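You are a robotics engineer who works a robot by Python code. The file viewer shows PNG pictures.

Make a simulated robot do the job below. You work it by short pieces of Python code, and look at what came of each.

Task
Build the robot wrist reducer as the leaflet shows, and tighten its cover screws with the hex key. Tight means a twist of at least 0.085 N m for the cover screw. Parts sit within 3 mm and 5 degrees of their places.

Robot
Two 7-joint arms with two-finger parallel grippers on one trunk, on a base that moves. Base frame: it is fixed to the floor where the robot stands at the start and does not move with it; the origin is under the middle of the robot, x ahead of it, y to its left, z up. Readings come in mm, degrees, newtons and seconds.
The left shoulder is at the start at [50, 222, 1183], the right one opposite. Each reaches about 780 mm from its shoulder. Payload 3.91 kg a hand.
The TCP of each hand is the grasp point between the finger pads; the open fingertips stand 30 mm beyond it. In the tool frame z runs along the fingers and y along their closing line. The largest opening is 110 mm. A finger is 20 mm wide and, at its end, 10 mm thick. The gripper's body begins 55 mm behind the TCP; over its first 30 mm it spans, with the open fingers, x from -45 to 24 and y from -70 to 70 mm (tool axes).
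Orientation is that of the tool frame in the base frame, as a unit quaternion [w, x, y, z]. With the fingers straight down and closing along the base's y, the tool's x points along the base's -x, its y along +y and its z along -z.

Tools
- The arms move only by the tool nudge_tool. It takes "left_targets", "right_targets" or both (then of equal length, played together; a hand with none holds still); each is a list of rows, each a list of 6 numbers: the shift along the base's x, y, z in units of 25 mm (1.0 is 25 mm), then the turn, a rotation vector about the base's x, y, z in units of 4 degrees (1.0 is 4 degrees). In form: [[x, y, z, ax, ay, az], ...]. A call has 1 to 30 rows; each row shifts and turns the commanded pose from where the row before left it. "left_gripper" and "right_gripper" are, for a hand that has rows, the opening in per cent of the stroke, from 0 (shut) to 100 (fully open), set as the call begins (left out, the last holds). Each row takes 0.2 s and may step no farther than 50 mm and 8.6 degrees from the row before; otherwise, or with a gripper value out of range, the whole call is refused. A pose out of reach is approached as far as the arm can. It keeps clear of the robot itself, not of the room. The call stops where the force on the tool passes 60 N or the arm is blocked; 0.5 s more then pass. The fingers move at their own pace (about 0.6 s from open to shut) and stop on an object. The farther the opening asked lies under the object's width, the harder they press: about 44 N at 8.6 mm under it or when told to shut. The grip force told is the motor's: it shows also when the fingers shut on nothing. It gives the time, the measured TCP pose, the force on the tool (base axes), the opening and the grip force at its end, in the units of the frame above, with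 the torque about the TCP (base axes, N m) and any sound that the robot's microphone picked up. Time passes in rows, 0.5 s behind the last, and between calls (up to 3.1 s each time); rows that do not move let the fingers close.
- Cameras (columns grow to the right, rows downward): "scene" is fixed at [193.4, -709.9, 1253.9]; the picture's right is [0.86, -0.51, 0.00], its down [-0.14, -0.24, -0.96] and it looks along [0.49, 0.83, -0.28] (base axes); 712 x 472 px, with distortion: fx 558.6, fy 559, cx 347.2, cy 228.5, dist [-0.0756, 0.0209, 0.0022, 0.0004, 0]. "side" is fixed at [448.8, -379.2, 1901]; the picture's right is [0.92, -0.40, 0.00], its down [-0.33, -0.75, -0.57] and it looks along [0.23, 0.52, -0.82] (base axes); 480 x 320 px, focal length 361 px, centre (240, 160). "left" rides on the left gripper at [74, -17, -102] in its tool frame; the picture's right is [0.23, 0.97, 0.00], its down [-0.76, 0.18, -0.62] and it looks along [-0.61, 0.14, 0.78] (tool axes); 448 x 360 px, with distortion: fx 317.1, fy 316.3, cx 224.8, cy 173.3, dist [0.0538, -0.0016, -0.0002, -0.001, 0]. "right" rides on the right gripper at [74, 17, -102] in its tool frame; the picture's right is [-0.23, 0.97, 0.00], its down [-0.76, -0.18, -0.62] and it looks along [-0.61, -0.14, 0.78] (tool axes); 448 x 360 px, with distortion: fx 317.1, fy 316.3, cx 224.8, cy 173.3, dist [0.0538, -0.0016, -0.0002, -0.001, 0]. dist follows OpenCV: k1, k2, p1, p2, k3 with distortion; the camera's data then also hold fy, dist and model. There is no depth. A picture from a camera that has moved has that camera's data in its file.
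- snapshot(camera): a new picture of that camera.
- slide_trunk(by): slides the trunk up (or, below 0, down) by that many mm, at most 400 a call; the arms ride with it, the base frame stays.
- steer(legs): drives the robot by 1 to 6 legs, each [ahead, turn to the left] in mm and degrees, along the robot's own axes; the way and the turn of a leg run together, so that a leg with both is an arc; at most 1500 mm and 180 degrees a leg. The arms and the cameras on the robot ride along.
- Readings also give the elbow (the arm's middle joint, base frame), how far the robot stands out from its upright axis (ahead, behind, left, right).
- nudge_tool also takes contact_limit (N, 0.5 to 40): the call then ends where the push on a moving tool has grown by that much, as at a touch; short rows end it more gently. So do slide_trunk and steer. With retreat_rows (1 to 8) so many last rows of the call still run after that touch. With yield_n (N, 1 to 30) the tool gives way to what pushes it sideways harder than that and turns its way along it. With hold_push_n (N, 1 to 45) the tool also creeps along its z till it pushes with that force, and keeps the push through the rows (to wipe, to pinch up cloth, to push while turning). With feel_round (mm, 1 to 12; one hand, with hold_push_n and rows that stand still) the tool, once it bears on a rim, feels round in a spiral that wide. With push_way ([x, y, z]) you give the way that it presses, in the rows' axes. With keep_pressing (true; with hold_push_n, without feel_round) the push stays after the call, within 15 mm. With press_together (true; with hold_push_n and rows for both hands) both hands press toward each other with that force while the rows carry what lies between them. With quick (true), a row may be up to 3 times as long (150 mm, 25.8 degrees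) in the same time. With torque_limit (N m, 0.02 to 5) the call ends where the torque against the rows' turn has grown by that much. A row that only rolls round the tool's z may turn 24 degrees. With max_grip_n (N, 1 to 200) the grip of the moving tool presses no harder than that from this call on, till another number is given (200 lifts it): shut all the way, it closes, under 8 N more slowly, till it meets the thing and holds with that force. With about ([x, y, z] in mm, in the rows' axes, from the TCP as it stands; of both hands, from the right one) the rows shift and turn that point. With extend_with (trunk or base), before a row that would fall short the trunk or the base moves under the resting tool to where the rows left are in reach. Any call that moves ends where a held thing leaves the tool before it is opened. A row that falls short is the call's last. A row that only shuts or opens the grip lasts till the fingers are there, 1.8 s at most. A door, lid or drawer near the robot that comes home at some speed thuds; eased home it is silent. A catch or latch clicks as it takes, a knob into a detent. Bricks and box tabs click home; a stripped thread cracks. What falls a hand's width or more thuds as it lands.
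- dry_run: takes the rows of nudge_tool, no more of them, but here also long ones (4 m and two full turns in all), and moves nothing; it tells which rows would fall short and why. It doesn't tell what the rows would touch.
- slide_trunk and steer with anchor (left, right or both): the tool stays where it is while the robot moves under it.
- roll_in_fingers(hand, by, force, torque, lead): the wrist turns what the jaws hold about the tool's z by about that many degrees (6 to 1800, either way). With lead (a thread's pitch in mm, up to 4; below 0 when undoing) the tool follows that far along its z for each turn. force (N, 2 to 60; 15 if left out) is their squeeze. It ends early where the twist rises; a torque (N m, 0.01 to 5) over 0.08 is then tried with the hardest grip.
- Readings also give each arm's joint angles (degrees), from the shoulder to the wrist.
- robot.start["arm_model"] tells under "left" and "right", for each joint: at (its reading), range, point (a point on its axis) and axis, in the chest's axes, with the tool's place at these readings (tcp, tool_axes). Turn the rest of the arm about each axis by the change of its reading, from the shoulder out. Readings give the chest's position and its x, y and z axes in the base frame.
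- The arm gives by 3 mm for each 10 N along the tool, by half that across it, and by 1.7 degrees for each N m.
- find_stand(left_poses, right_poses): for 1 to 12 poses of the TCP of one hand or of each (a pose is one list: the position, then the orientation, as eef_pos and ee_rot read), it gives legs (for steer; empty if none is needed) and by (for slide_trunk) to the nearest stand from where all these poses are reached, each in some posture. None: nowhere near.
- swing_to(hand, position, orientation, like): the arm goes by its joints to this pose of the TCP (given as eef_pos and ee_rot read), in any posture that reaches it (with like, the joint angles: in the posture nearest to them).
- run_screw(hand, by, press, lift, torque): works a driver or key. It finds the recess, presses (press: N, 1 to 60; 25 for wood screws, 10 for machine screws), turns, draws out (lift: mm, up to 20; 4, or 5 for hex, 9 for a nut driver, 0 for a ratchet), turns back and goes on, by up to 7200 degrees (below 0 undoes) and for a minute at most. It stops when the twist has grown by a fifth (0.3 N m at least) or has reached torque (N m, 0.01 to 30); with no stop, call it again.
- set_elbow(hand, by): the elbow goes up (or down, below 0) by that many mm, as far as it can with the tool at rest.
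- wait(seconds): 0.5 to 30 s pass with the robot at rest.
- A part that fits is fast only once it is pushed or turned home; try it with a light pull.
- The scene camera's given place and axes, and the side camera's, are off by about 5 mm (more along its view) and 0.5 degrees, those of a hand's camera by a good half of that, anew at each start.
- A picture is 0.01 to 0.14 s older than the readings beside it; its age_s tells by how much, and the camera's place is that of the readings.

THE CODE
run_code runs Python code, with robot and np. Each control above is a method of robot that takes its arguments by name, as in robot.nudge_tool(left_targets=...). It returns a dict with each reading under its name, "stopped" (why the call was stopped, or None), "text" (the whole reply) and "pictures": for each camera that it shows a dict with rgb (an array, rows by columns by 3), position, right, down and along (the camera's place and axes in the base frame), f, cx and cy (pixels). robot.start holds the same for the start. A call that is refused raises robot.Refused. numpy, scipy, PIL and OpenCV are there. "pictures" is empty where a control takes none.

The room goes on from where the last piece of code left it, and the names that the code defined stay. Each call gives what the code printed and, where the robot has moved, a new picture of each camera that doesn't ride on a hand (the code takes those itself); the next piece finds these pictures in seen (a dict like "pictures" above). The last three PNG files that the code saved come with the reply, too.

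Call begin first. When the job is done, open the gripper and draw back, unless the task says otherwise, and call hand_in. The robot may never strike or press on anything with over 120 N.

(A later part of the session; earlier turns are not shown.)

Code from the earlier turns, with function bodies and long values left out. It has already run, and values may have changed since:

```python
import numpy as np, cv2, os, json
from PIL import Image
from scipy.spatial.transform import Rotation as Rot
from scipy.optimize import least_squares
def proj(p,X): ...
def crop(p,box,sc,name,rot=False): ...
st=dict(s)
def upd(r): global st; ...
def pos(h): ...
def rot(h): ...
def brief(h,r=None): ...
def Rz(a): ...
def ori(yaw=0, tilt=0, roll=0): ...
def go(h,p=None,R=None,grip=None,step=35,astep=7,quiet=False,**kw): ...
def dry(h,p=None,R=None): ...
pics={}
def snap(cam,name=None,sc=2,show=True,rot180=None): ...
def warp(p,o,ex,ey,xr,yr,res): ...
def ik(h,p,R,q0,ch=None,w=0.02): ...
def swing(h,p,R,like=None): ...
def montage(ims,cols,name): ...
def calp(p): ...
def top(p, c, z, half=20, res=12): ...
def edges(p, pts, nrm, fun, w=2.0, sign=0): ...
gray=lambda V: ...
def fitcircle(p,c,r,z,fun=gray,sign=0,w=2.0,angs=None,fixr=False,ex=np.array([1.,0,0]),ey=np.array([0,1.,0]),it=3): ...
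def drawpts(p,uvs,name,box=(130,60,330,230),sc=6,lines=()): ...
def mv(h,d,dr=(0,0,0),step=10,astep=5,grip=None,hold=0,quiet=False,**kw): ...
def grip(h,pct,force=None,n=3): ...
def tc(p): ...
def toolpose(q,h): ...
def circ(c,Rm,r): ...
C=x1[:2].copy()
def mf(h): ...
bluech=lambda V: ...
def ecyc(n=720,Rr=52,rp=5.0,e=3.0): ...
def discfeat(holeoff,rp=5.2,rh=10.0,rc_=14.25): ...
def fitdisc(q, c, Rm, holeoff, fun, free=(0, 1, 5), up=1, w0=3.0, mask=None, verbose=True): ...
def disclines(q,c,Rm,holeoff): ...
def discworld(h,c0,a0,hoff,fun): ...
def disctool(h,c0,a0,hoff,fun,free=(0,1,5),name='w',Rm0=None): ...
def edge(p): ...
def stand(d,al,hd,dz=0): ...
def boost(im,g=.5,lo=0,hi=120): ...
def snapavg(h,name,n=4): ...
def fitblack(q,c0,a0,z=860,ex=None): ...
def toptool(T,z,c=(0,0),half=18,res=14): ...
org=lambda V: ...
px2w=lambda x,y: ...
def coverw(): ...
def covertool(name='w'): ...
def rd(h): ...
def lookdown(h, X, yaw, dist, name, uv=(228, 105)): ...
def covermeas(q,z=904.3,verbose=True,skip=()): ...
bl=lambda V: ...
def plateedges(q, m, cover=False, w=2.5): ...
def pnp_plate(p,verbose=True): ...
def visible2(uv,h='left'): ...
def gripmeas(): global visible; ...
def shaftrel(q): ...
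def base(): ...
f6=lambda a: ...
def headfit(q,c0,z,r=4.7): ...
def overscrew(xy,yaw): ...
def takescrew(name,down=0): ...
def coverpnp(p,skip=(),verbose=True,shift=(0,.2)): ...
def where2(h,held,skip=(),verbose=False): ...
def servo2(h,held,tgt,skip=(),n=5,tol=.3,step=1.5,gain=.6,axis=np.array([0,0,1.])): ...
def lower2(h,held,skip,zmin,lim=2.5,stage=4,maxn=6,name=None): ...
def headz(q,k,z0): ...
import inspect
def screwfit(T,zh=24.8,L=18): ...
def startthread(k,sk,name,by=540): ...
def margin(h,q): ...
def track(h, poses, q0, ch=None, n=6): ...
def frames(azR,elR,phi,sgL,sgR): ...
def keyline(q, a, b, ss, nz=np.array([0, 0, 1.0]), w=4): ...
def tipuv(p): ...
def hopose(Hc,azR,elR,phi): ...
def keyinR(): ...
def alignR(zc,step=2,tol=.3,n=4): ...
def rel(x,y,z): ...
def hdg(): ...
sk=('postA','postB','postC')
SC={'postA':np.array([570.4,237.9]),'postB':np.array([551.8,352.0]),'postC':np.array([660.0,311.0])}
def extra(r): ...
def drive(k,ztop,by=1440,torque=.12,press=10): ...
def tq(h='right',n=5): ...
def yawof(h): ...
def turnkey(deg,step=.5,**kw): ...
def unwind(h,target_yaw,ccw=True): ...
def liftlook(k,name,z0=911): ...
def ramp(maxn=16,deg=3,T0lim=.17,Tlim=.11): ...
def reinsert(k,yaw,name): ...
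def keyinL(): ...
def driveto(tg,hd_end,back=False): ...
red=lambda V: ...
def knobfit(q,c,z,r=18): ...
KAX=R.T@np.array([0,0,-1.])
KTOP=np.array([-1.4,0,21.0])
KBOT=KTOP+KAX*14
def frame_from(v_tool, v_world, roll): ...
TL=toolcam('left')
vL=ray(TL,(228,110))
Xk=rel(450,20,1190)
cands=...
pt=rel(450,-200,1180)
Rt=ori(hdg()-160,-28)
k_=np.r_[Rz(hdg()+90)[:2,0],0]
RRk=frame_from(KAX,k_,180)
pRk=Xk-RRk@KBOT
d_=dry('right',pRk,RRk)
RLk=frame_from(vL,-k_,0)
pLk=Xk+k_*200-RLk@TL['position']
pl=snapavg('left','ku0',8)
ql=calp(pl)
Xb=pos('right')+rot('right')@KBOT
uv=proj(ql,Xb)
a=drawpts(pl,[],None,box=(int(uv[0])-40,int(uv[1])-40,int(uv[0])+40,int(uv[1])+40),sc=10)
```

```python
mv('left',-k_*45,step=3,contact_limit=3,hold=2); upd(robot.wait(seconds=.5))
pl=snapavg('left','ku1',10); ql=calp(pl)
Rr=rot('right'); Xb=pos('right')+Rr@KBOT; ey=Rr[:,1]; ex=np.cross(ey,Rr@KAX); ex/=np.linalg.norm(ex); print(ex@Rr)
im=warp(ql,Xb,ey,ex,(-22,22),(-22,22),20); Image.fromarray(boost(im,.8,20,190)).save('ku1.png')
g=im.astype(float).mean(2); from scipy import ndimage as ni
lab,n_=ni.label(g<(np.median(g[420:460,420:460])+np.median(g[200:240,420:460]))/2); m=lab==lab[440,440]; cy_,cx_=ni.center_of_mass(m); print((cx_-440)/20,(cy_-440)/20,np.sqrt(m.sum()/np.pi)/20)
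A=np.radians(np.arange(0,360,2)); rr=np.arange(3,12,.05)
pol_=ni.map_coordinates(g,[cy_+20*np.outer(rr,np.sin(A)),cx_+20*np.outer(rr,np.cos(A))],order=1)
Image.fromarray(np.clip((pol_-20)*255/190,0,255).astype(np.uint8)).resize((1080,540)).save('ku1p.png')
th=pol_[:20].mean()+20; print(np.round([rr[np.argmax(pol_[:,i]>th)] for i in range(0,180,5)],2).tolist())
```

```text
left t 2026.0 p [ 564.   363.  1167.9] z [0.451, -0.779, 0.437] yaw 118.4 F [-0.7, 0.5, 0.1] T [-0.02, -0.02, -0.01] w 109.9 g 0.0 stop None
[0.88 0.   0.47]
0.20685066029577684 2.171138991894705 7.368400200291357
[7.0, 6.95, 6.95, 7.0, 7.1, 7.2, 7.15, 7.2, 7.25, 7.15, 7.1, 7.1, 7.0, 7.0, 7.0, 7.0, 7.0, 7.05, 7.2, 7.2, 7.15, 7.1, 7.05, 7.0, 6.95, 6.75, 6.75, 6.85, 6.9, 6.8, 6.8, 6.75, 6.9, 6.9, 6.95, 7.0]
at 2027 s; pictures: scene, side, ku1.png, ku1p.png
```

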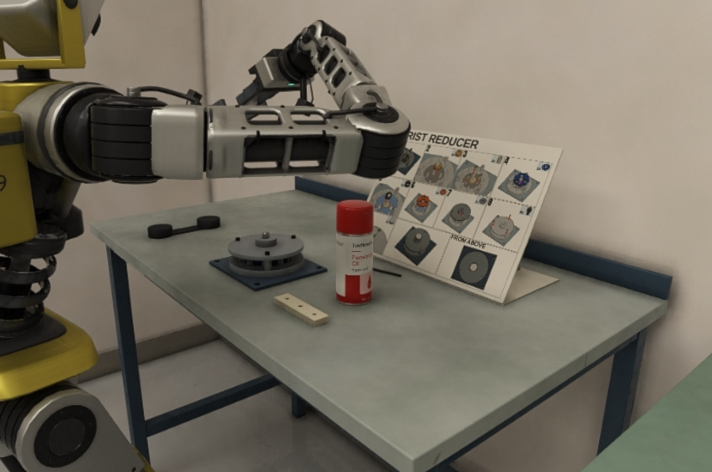

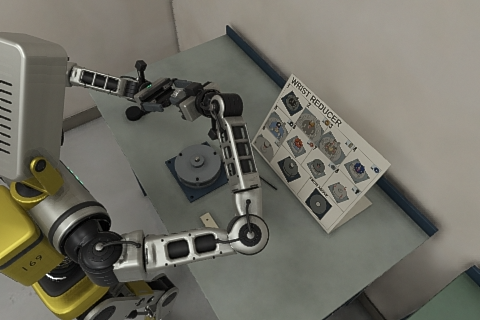

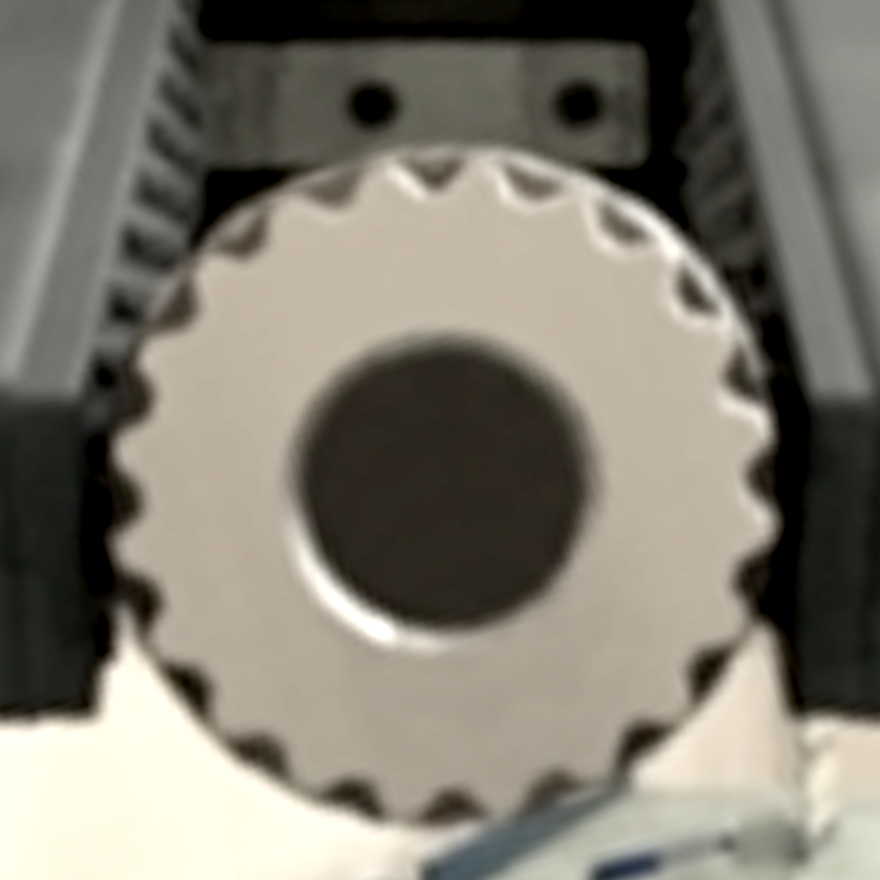

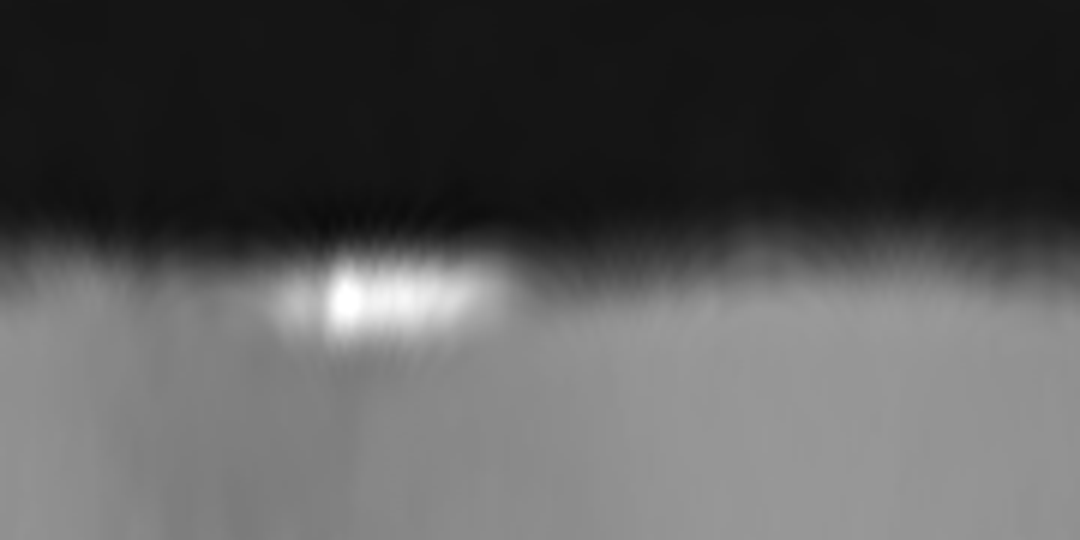

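```python
def knobintool(p,z0=KTOP):
    T=tc(p); exk=np.cross([0,1.,0],KAX); Rm=np.c_[exk,[0,1.,0],KAX]; c=np.array(z0,float); r=18.55
    A=np.radians(np.r_[np.arange(-55,56,5),np.arange(125,236,5)]); n=np.outer(np.cos(A),Rm[:,0])+np.outer(np.sin(A),Rm[:,1])
    for w in (3,1.2,1):
        d,s=edges(T,c+r*n,n,red,w,0)
        o=least_squares(lambda x:(x[0]*np.cos(A)+x[1]*np.sin(A)+x[2]-d)/.15,np.zeros(3),loss='cauchy'); c=c+Rm[:,:2]@o.x[:2]; r+=o.x[2]
    return c,r,np.median(abs(o.fun))*.15
for n_ in ('kn3','kn4','kn5'): print(n_,knobintool(pics[n_]))
print('now',knobintool(snapavg('right','kn6',4)))
im1=warp(ql,Xb+ex*2.2,ey,ex,(-10,10),(-10,10),22)
ims=[boost(im1,1,20,70)]
for ang_,axv in ((22,np.array([0,0,1.])),(-22,np.array([0,0,1.]))):
    Q=Rot.from_rotvec(axv*np.radians(ang_)).as_matrix(); R2=Q@RLk; p2=Xb+Q@k_*190-R2@TL['position']
    print(dry('left',p2,R2))
    go('left',Xb+k_*200-RLk@TL['position'],RLk,step=5,quiet=True,contact_limit=3); go('left',p2,R2,step=6,astep=2,quiet=True,contact_limit=3); upd(robot.wait(seconds=.5))
    q2=calp(snapavg('left','w',10)); ims.append(boost(warp(q2,Xb+ex*2.2,ey,ex,(-10,10),(-10,10),22),.8,15,130))
    ims.append(np.array(Image.fromarray(drawpts(q2,[],None,box=(175,55,285,165),sc=4))))
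montage(ims,3,'ku2.png')
```

```text
kn3 (array([-1.26, -0.16, 21.08]), np.float64(18.780472641006305), np.float64(0.052397449849468945))
kn4 (array([-1.11, -0.05, 21.16]), np.float64(18.595148583025644), np.float64(0.09144280759636138))
kn5 (array([-1.26, -0.18, 21.08]), np.float64(18.547949902444994), np.float64(0.1448524159195385))
now (array([-0.96, -0.36, 21.23]), np.float64(18.64849177125531), np.float64(0.10665174063614268))
every row is in reach
every row is in reach
at 2037 s; pictures: scene, side, ku2.png
```

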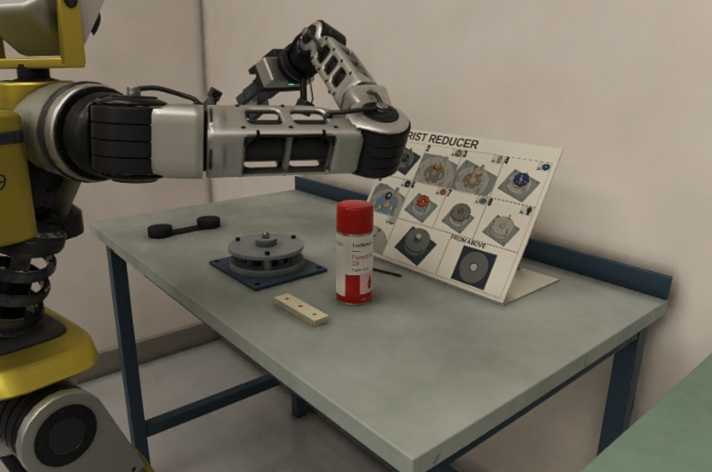

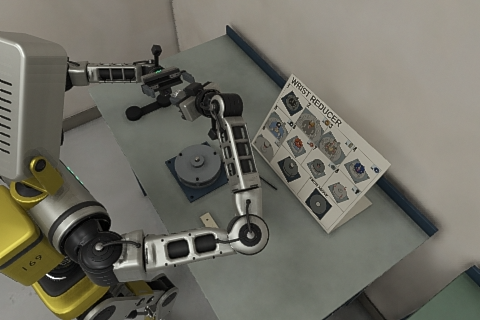

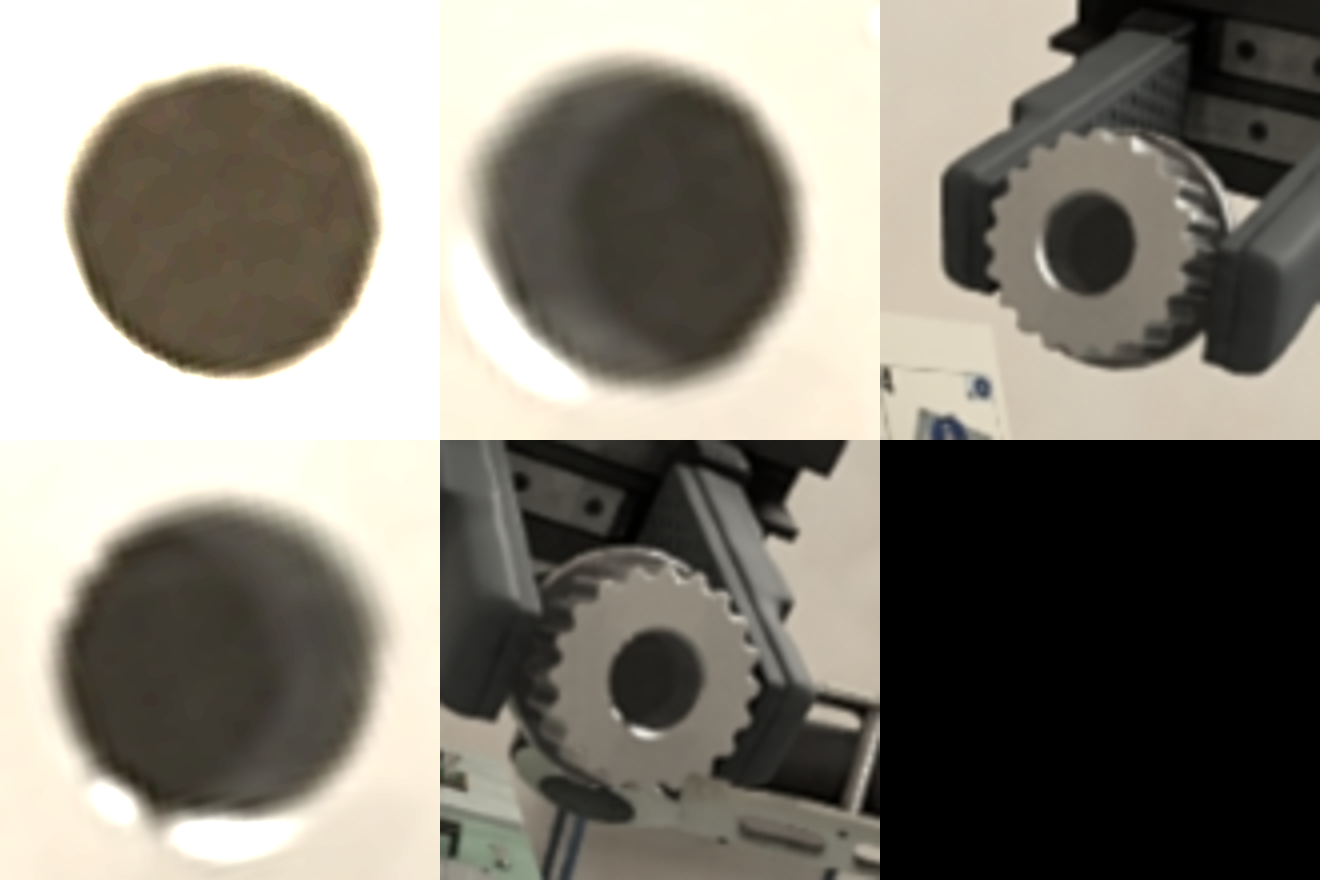

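```python
go('left',pLk+k_*100,RLk,step=8,astep=3,quiet=True)
go('left',rel(340,300,1180),ori(hdg()+20,0),step=15,astep=6)
h='right'; KTOP=np.array([-1.1,-.25,21.15]); KBOT=KTOP+KAX*13.7
tl=np.degrees(np.arctan2(-KAX[0],KAX[2])); print(tl)
Rp=ori(-145,-tl); f_=Rz(35)[:,0]
pa=np.r_[C,1100]-f_*45-Rp@KBOT
print(dry(h,pa,Rp)); go(h,pa,Rp,step=8,astep=4); print(st['right_joint angles'],st['right_elbow'])
pb=np.r_[C,960]-f_*38-Rp@KBOT; print(dry(h,pb,Rp))
go(h,pb,Rp,step=5,contact_limit=3); upd(robot.wait(seconds=.5)); print(st['right_joint angles'],st['right_elbow'])
p=snapavg(h,'kp0',4); crop(p,(0,0,448,260),2.5,'kp0.png'); print(knobintool(p))
```

```text
left t 2045.7 p [ 368.2  558.4 1179.2] z [0.002, -0.006, -1.0] yaw 41.7 F [0.1, 0.4, 0.5] T [0.01, 0.02, -0.04] w 109.9 g 0.2 stop None
28.246544500375258
every row is in reach
right t 2052.9 p [ 551.3  268.5 1132.7] z [0.388, 0.278, -0.879] yaw -144.8 F [-0.2, 0.4, 0.1] T [0.01, 0.01, 0.04] w 35.0 g 25.9 stop None
[103.6, 27.0, -77.3, 119.0, -98.2, 95.1, 78.3] [589.3, -43.2, 1241.0]
every row is in reach
right t 2058.9 p [558.  275.1 993.5] z [0.39, 0.273, -0.879] yaw -145.4 F [-0.1, -0.5, -0.6] T [-0.01, 0.01, -0.03] w 35.0 g 25.5 stop None
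[88.5, 27.5, -91.9, 122.7, -120.7, 85.1, 84.3] [598.5, -43.8, 1168.0]
(array([-1.08, -0.13, 21.17]), np.float64(18.47188717970511), np.float64(0.10749492507571713))
at 2059 s; pictures: scene, side, kp0.png
```

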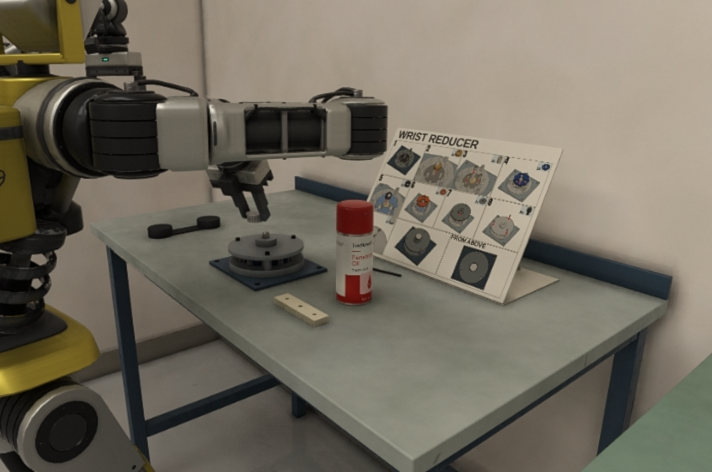

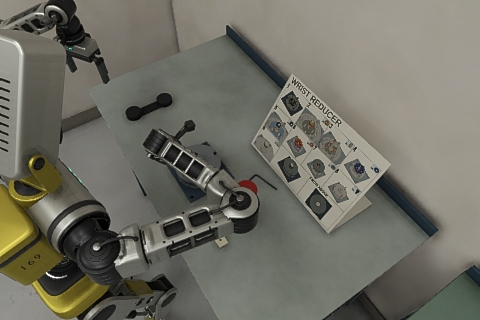

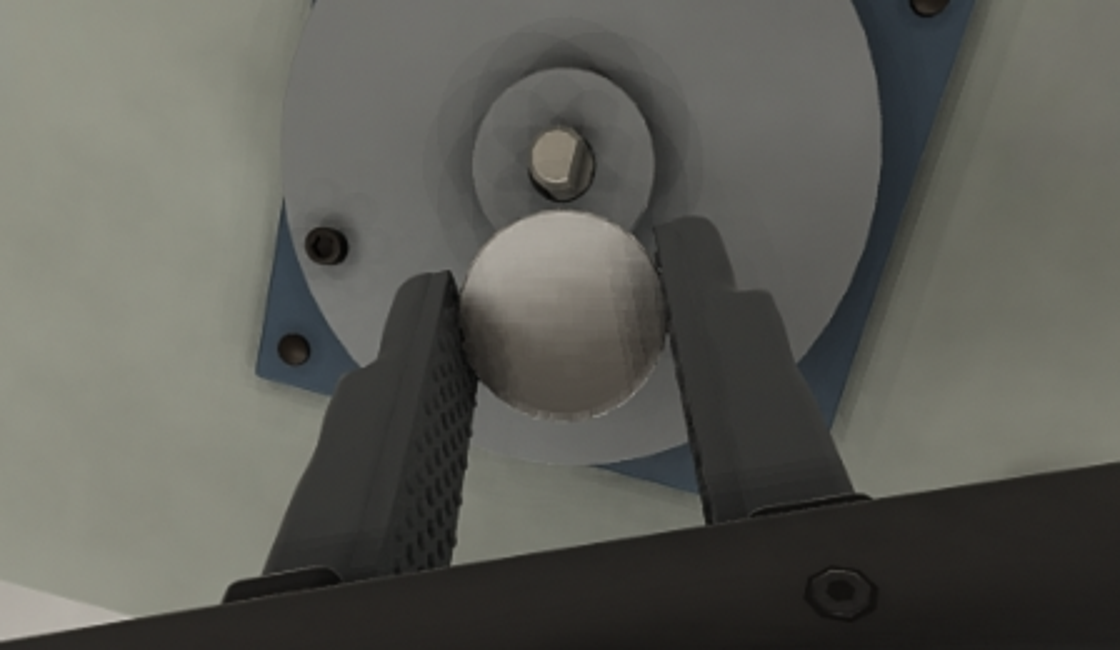

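```python
src=inspect.getsource(coverpnp).replace('def coverpnp','def coverpnpk').replace("    M=np.zeros((360,448),np.uint8)","    hull.append(proj(Tt,KTOP+20.5*(np.outer(np.cos(np.arange(0,6.3,.3)),np.cross([0,1.,0],KAX))+np.outer(np.sin(np.arange(0,6.3,.3)),[0,1.,0]))))\n    M=np.zeros((360,448),np.uint8)")
exec(src)
q=coverpnpk(p,sk); t,R=toolpose(q,h)
cs,rs,e=fitcircle(q,C,6.2,930,red,-1,w=1.5,angs=np.arange(-25,226,8)); cs,rs,e=fitcircle(q,cs,rs,930,red,-1,w=.8,angs=np.arange(-25,226,8)); print('shaft',cs-C,rs,e)
cb,rb,e=fitcircle(q,C,21.8,918.3,gray,0,w=1.5,angs=np.arange(-80,151,5)); print('boss',cb-C,rb,e)
im=top(q,C,930,half=14,res=30).copy(); cv2.circle(im,(int(420-(cs[1]-C[1])*30),int(420-(cs[0]-C[0])*30)),int(rs*30),(0,255,0),1); Image.fromarray(im).save('kp1.png')
drawpts(q,q['U'],'kp2.png',box=(0,0,448,260),sc=2)
```

```text
cover fit n [49 34] 24 med 0.07 [-1.51 -0.95 -0.51 -0.   -0.09 -0.03  0.  ]
shaft [-0.3 -0.2] 6.296149327985597 0.1657335293798896
boss [-0.09  0.08] 21.86206368830397 0.05700275581667569
at 2059 s; pictures: kp1.png, kp2.png
```

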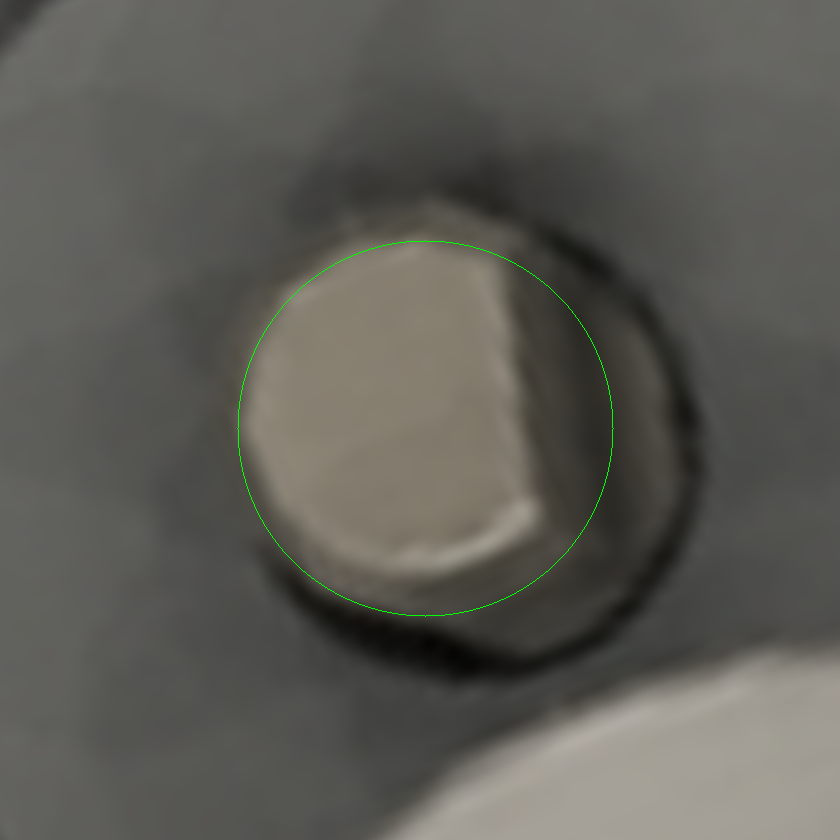

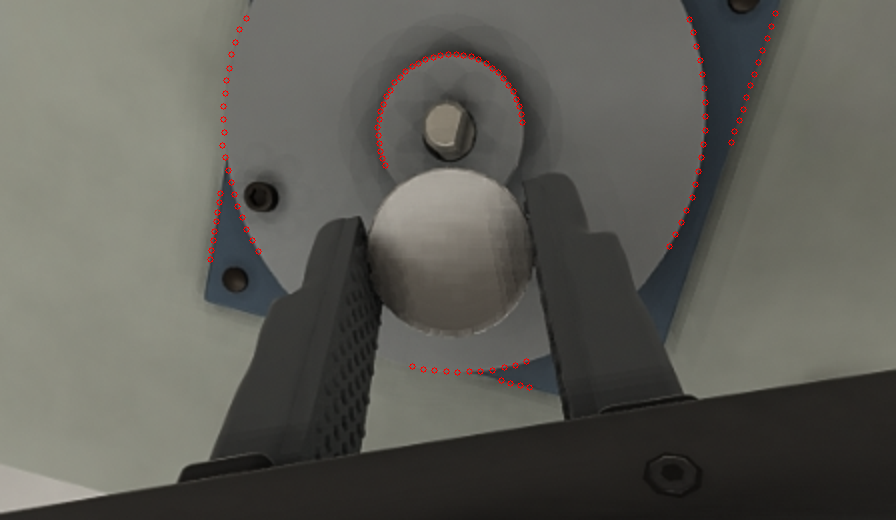

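```python
def wherek(verbose=False):
    p=snap('right','w',show=False); q=coverpnpk(p,sk,verbose); t,R=toolpose(q,'right'); X=t+R@KBOT
    print('bottom',(X-np.r_[C,0]).round(2),'axis tilt',np.degrees((R@KAX)[:2]).round(2)); return q,t,R,X
def servok(tgt,n=6,tol=.35,step=1.5):
    for i in range(n+1):
        q,t,R,X=wherek(i==n); d=np.array(tgt)-X; dr=np.zeros(3); tl=np.degrees(np.cross(R@KAX,[0,0,-1.]))
        if np.linalg.norm(tl)>.6: dr=tl*.8
        if (np.linalg.norm(d[:2])<tol and abs(d[2])<1.2) or i==n: break
        if np.linalg.norm(d)<2: d=d*.6
        r=mv('right',d,dr,step=step,astep=1,hold=2,quiet=True,contact_limit=3,about=[float(v) for v in R@KBOT])
        if r['stopped']: print(r['stopped']); break
    return q,t,R,X
mv(h,f_*38+[0,0,-14],step=3,contact_limit=3,hold=2,quiet=True)
q,t,R,X=servok(np.r_[C+[.1,.1],933])
drawpts(q,q['U'],'kp3.png',box=(0,0,448,260),sc=2)
```

```text
bottom [  2.52   3.86 946.9 ] axis tilt [0.18 0.04]
bottom [  0.44  -0.13 933.4 ] axis tilt [0.2  0.02]
bottom [ -0.25  -1.07 933.2 ] axis tilt [0.24 0.05]
bottom [  0.48  -0.21 932.07] axis tilt [0.22 0.06]
bottom [  0.31  -0.09 933.04] axis tilt [0.22 0.02]
at 2068 s; pictures: scene, side, kp3.png
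```

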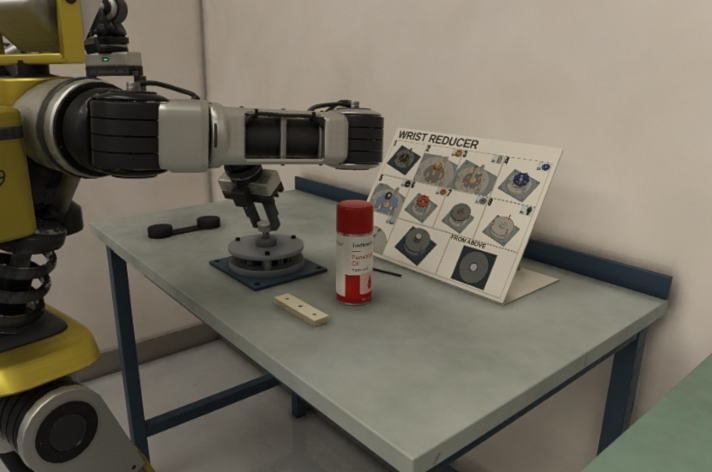

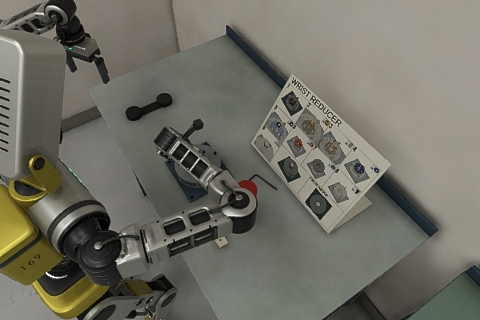

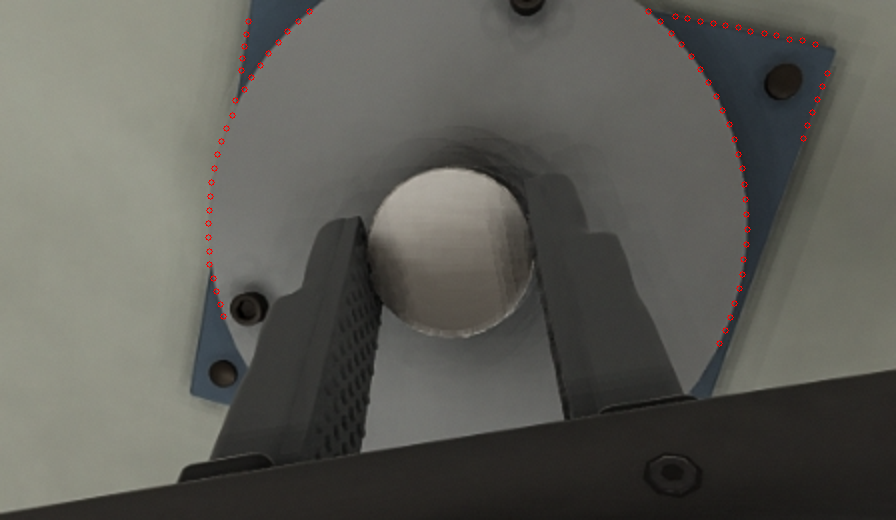

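```python
dxy=np.zeros(2)
for i in range(6):
    r=mv(h,np.r_[dxy,-3],step=.3,contact_limit=3,quiet=True); s_=r['stopped']
    upd(robot.wait(seconds=.5)); F=mf(h); q,t,R,X=wherek(); print('   F',F,'STOP' if s_ else '',knobintool(q)[0].round(2))
    dxy=np.clip(F[:2]*.2,-.5,.5)*(abs(F[:2])>.6)
    if s_ or X[2]<919: break
drawpts(q,[],'kp4.png',box=(130,40,320,200),sc=4)
```

```text
bottom [ -0.58   0.4  930.84] axis tilt [0.26 0.06]
   F [-0.47 -0.02 -0.4 ]  [-1.23 -0.11 21.09]
bottom [ -0.42   0.39 928.1 ] axis tilt [0.2  0.05]
   F [-0.27 -0.17 -0.15]  [-1.23 -0.08 21.09]
bottom [  0.24   0.16 924.66] axis tilt [0.19 0.03]
   F [ 0.04  0.38 -0.1 ]  [-1.23 -0.08 21.09]
bottom [  0.07   0.31 921.34] axis tilt [0.16 0.03]
   F [-0.27 -0.18 -0.17]  [-1.19 -0.1  21.12]
bottom [  0.06   0.39 919.07] axis tilt [0.2  0.05]
   F [ 0.26  0.1  -0.38]  [-1.2  -0.13 21.11]
bottom [  0.32   0.6  917.8 ] axis tilt [0.19 0.18]
   F [0.78 1.59 0.37] STOP [-1.2  -0.11 21.11]
at 2084 s; pictures: scene, side, kp4.png
```

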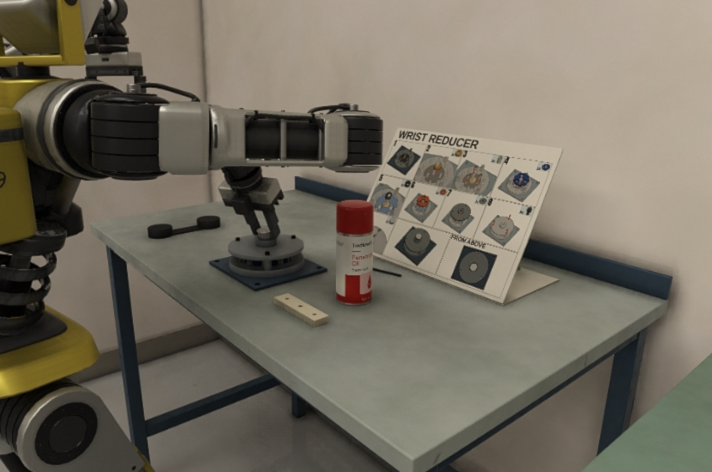

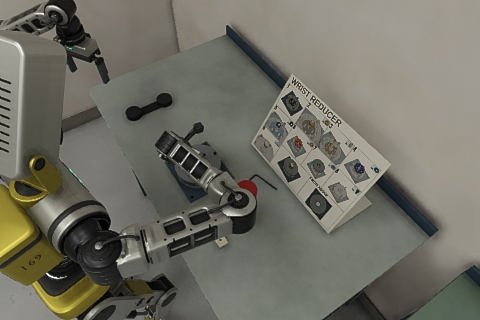

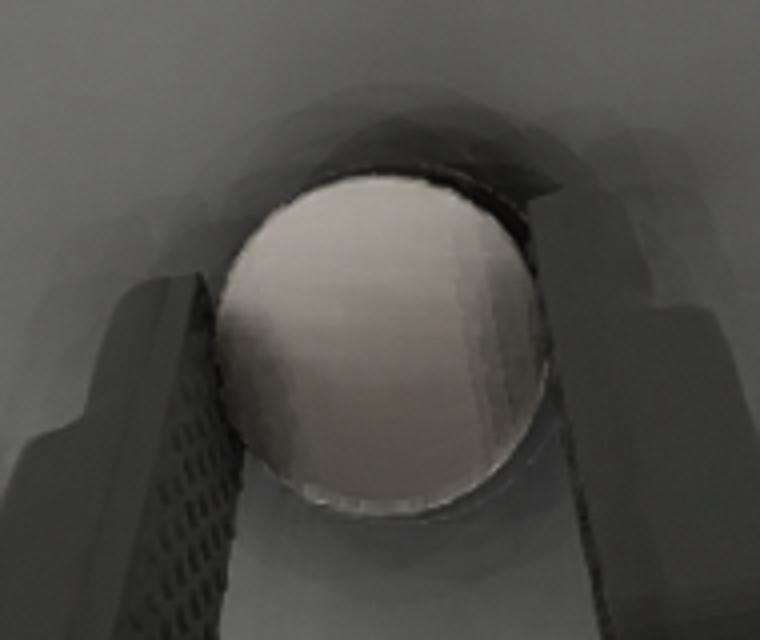

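```python
r=mv(h,(0,0,-4),step=.2,contact_limit=12,quiet=True); extra(r); brief(h)
upd(robot.wait(seconds=.5)); print(mf(h)); q,t,R,X=wherek(True); print(knobintool(q))
drawpts(q,[],'kp5.png',box=(130,40,320,200),sc=4)
```

```text
['clock: 2088.2', "right joints allow a turn about the tool's z of: [130.0, -280.0]", 'stops so far: 1']
right t 2088.2 p [586.5 294.9 949.9] z [0.392, 0.274, -0.878] yaw -145.5 F [0.9, -0.8, 9.3] T [0.1, 0.03, 0.0] w 35.0 g 25.7 stop None
[ 0.12 -1.83  9.75]
  cover fit n [48  0] 17 med 0.08 [-1.44 -0.33 -0.46 -0.03  0.01 -0.03  0.  ]
bottom [  0.29   0.63 917.8 ] axis tilt [0.35 0.16]
(array([-1.24, -0.09, 21.09]), np.float64(18.711323029158113), np.float64(0.08171891033368915))
at 2089 s; pictures: scene, side, kp5.png
```

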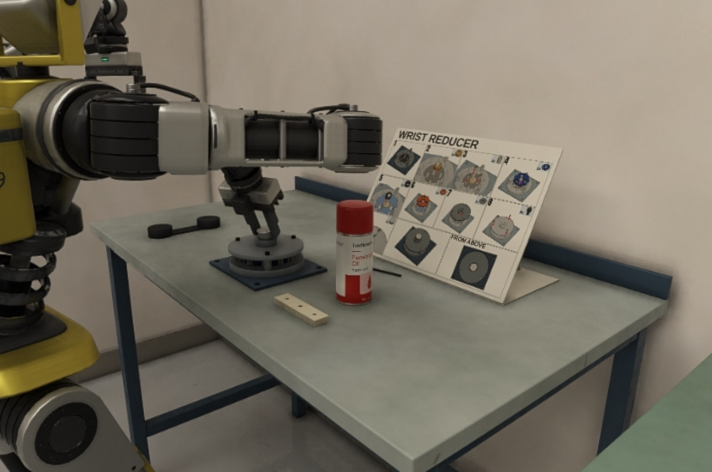

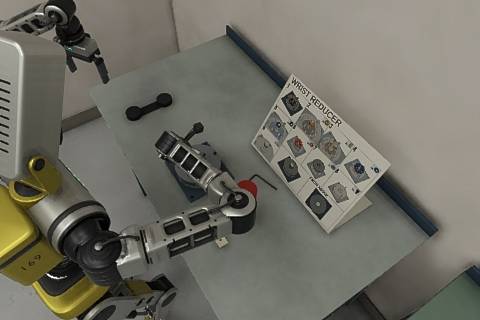

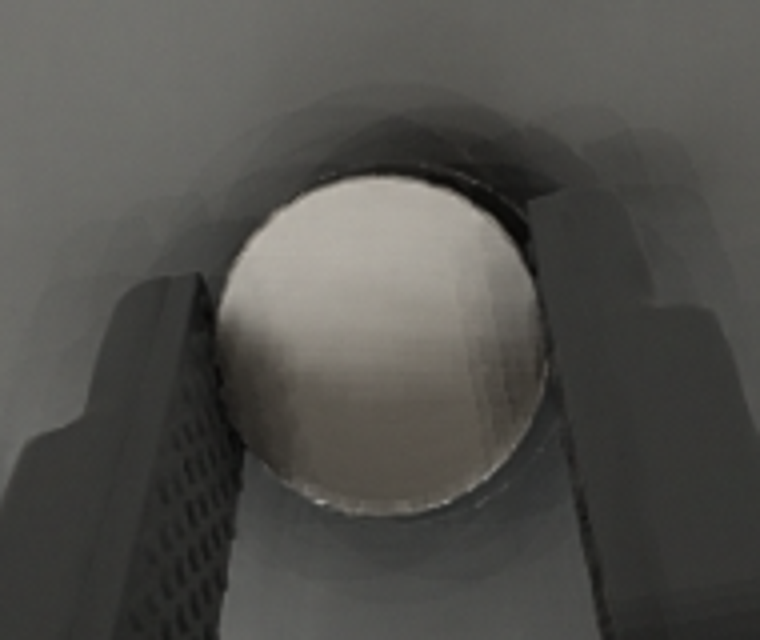

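```python
for i in range(5):
    r=mv(h,(0,0,1.0),step=.25,hold=2,quiet=True); F=mf(h); q,t,R,X=wherek(); print('  F',F)
    if F[2]<-3 or X[2]>919.5: break
```

```text
bottom [  0.29   0.65 917.79] axis tilt [0.34 0.13]
  F [ 0.62 -1.33  7.9 ]
bottom [  0.33   0.64 917.76] axis tilt [0.28 0.07]
  F [-0.14 -0.92  5.98]
bottom [  0.29   0.6  917.74] axis tilt [0.3  0.01]
  F [ 0.02 -0.84  4.06]
bottom [  0.24   0.59 917.78] axis tilt [ 0.29 -0.11]
  F [ 0.38 -0.01  2.52]
bottom [  0.31   0.59 917.8 ] axis tilt [ 0.23 -0.27]
  F [ 1.96 -0.92  0.73]
at 2095 s; pictures: scene, side
```

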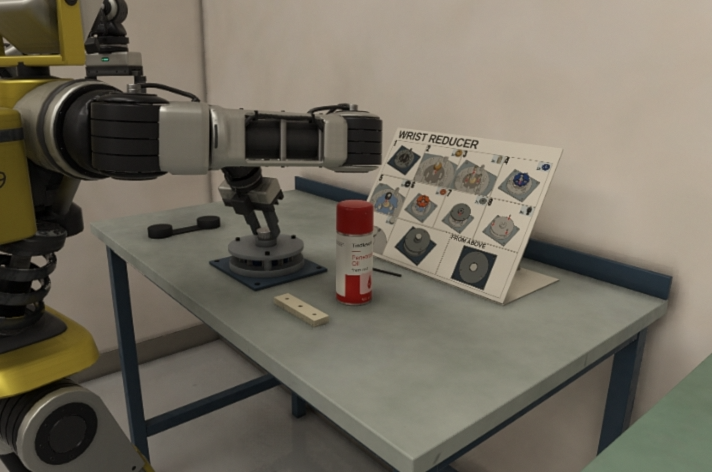

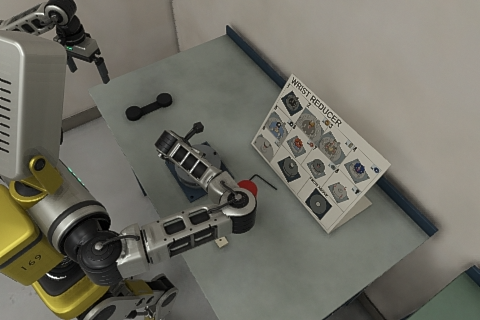

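```python
for i in range(4):
    r=mv(h,(0,0,1.0),step=.25,hold=2,quiet=True); F=mf(h); q,t,R,X=wherek(); print('  F',F)
    if F[2]<-3 or X[2]>919: break
```

```text
bottom [  0.33   0.46 917.73] axis tilt [ 0.21 -0.26]
  F [ 0.37  0.06 -0.16]
bottom [  0.33   0.43 917.71] axis tilt [ 0.21 -0.37]
  F [-0.6  -0.22 -3.43]
at 2098 s; pictures: scene, side
```

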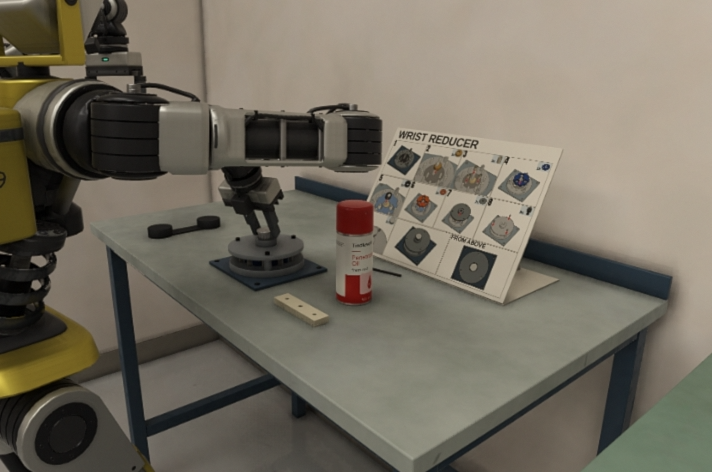

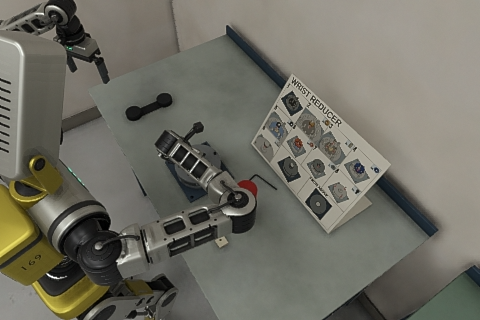

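```python
mv(h,(0,0,-1.4),step=.25,hold=2,quiet=True); print(mf(h))
grip(h,40,n=4); grip(h,60,n=3)
r=mv(h,(0,0,25),step=1.5,contact_limit=4,quiet=True); print(r['stopped'])
mv(h,(0,0,40),step=5,grip=100); upd(robot.wait(seconds=.5))
p=snapavg(h,'fin0',4); q=coverpnpk(p,sk)
c,r_,e=knobfit(q,C,931.5); print('knob',c-C,r_,e)
crop(p,(0,0,448,260),2.5,'fin0.png')
```

```text
[-0.56 -0.17 -0.64]
right t 2100.7 p [586.3 295.2 949.9] z [0.39, 0.266, -0.881] yaw -145.4 F [0.1, -0.3, -0.5] T [-0.03, -0.01, 0.0] w 44.4 g 0.0 stop None
right t 2101.7 p [586.4 295.1 949.9] z [0.39, 0.266, -0.881] yaw -145.4 F [0.3, -0.7, -0.1] T [0.03, -0.01, -0.02] w 66.4 g 0.1 stop None
None
right t 2107.5 p [ 586.7  294.3 1014.3] z [0.39, 0.266, -0.881] yaw -145.4 F [0.4, 0.0, 0.8] T [0.01, -0.01, -0.02] w 109.6 g 0.1 stop None
  cover fit n [96  0] 48 med 0.09 [-0.2  -1.25 -0.88  0.07  0.03 -0.04  0.  ]
knob [0.5  0.41] 18.626621465625913 0.07127073543689022
at 2108 s; pictures: scene, side, fin0.png
```

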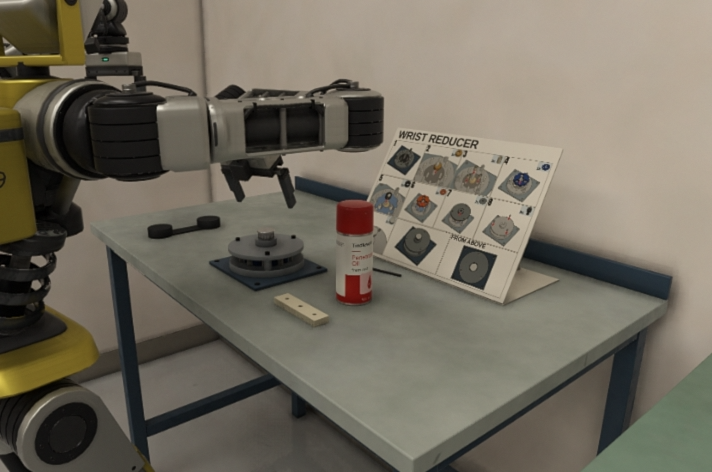

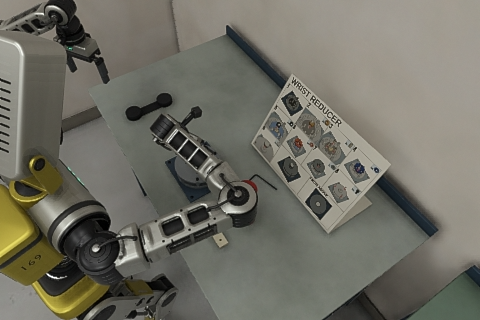

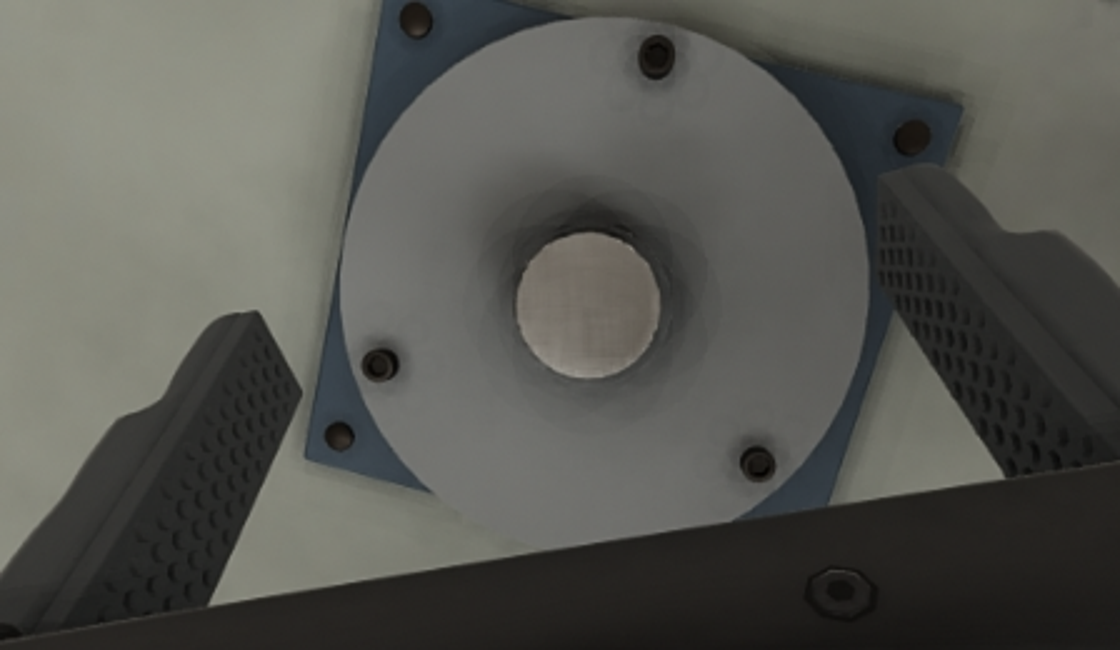

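```python
go('right',[560,250,1120],None,step=10,quiet=True)
go('right',rel(380,-200,1190),ori(hdg()-150,-10),step=12,astep=4); print(st['right_joint angles'])
az=-70; dv=np.r_[Rz(az)[:2,0]*np.cos(np.radians(11)),-np.sin(np.radians(11))]
Rv=frame_from(vL,dv,180); pv=np.r_[C,905]-dv*255-Rv@TL['position']; print(pv,Rv[:,2],pv+Rv@TL['position'])
print(track('left',[(np.array([470,520,1120.]),ori(170,10)),(pv+[0,0,110],ori(280,30)),(pv+[0,0,60],Rv),(pv,Rv)],st['left_joint angles'],n=4))
```

```text
right t 2114.0 p [ 595.1  113.9 1189.9] z [0.103, 0.142, -0.984] yaw -127.7 F [0.5, 0.3, 0.0] T [0.01, 0.03, -0.01] w 109.6 g 0.0 stop None
[111.3, 52.2, -74.1, 111.5, -69.8, 106.0, 34.8]
[556.7  413.49 949.92] [ 0.15 -0.78 -0.6 ] [508.44 535.24 953.66]
(array([  87.81,   44.48, -107.59,   87.62,  -33.16,   53.05,   98.44]), np.float64(2.594755550471106), np.float64(0.0071358214106910095))
at 2114 s; pictures: scene, side
```

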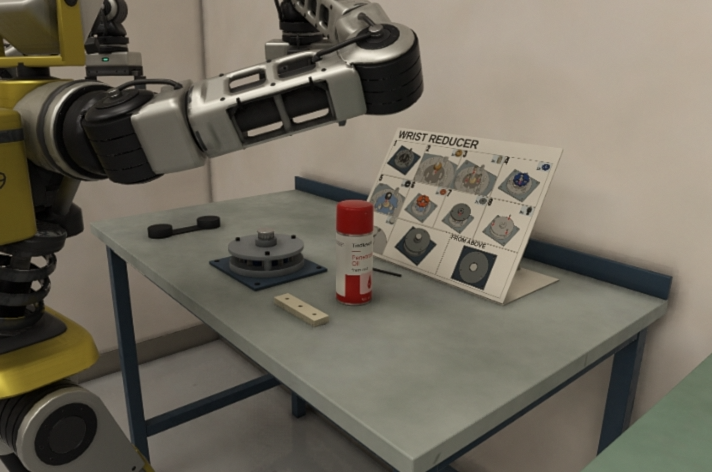

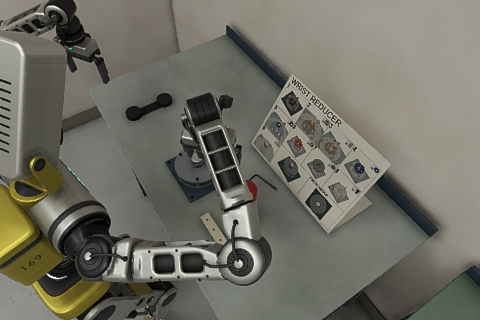

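```python
h='left'
for p_,R_ in [(np.array([480,520,1100.]),ori(160,5)),(pv+[0,10,120],ori(270,25)),(pv+[0,10,70],Rv)]:
    d_=dry(h,p_,R_)
    if 'every' not in d_: print(d_); break
    go(h,p_,R_,step=12,astep=6,quiet=True)
else:
    go(h,pv,Rv,step=4,contact_limit=3); upd(robot.wait(seconds=.5))
    p=snapavg(h,'fin1',8); q=calp(p)
    Ls=[proj(q,circ(np.r_[SC[k],910.3],np.eye(3),4.7)) for k in SC]+[proj(q,circ(np.r_[C,931.5],np.eye(3),18.6)),proj(q,circ(np.r_[C,904.3],np.eye(3),76.75))]
    a=drawpts(q,[],None,box=(105,35,355,205),sc=5); Image.fromarray(boost(a,.6,0,170)[::-1,::-1]).save('fin1.png')
    b=drawpts(q,[],None,box=(105,35,355,205),sc=5,lines=Ls); Image.fromarray(boost(b,.6,0,170)[::-1,::-1]).save('fin1o.png')
```

```text
left t 2128.4 p [555.2 413.9 948.9] z [0.148, -0.787, -0.6] yaw -76.0 F [-0.3, 0.2, 0.2] T [-0.03, -0.02, 0.01] w 109.9 g 0.0 stop None
at 2129 s; pictures: scene, side, fin1.png, fin1o.png
```

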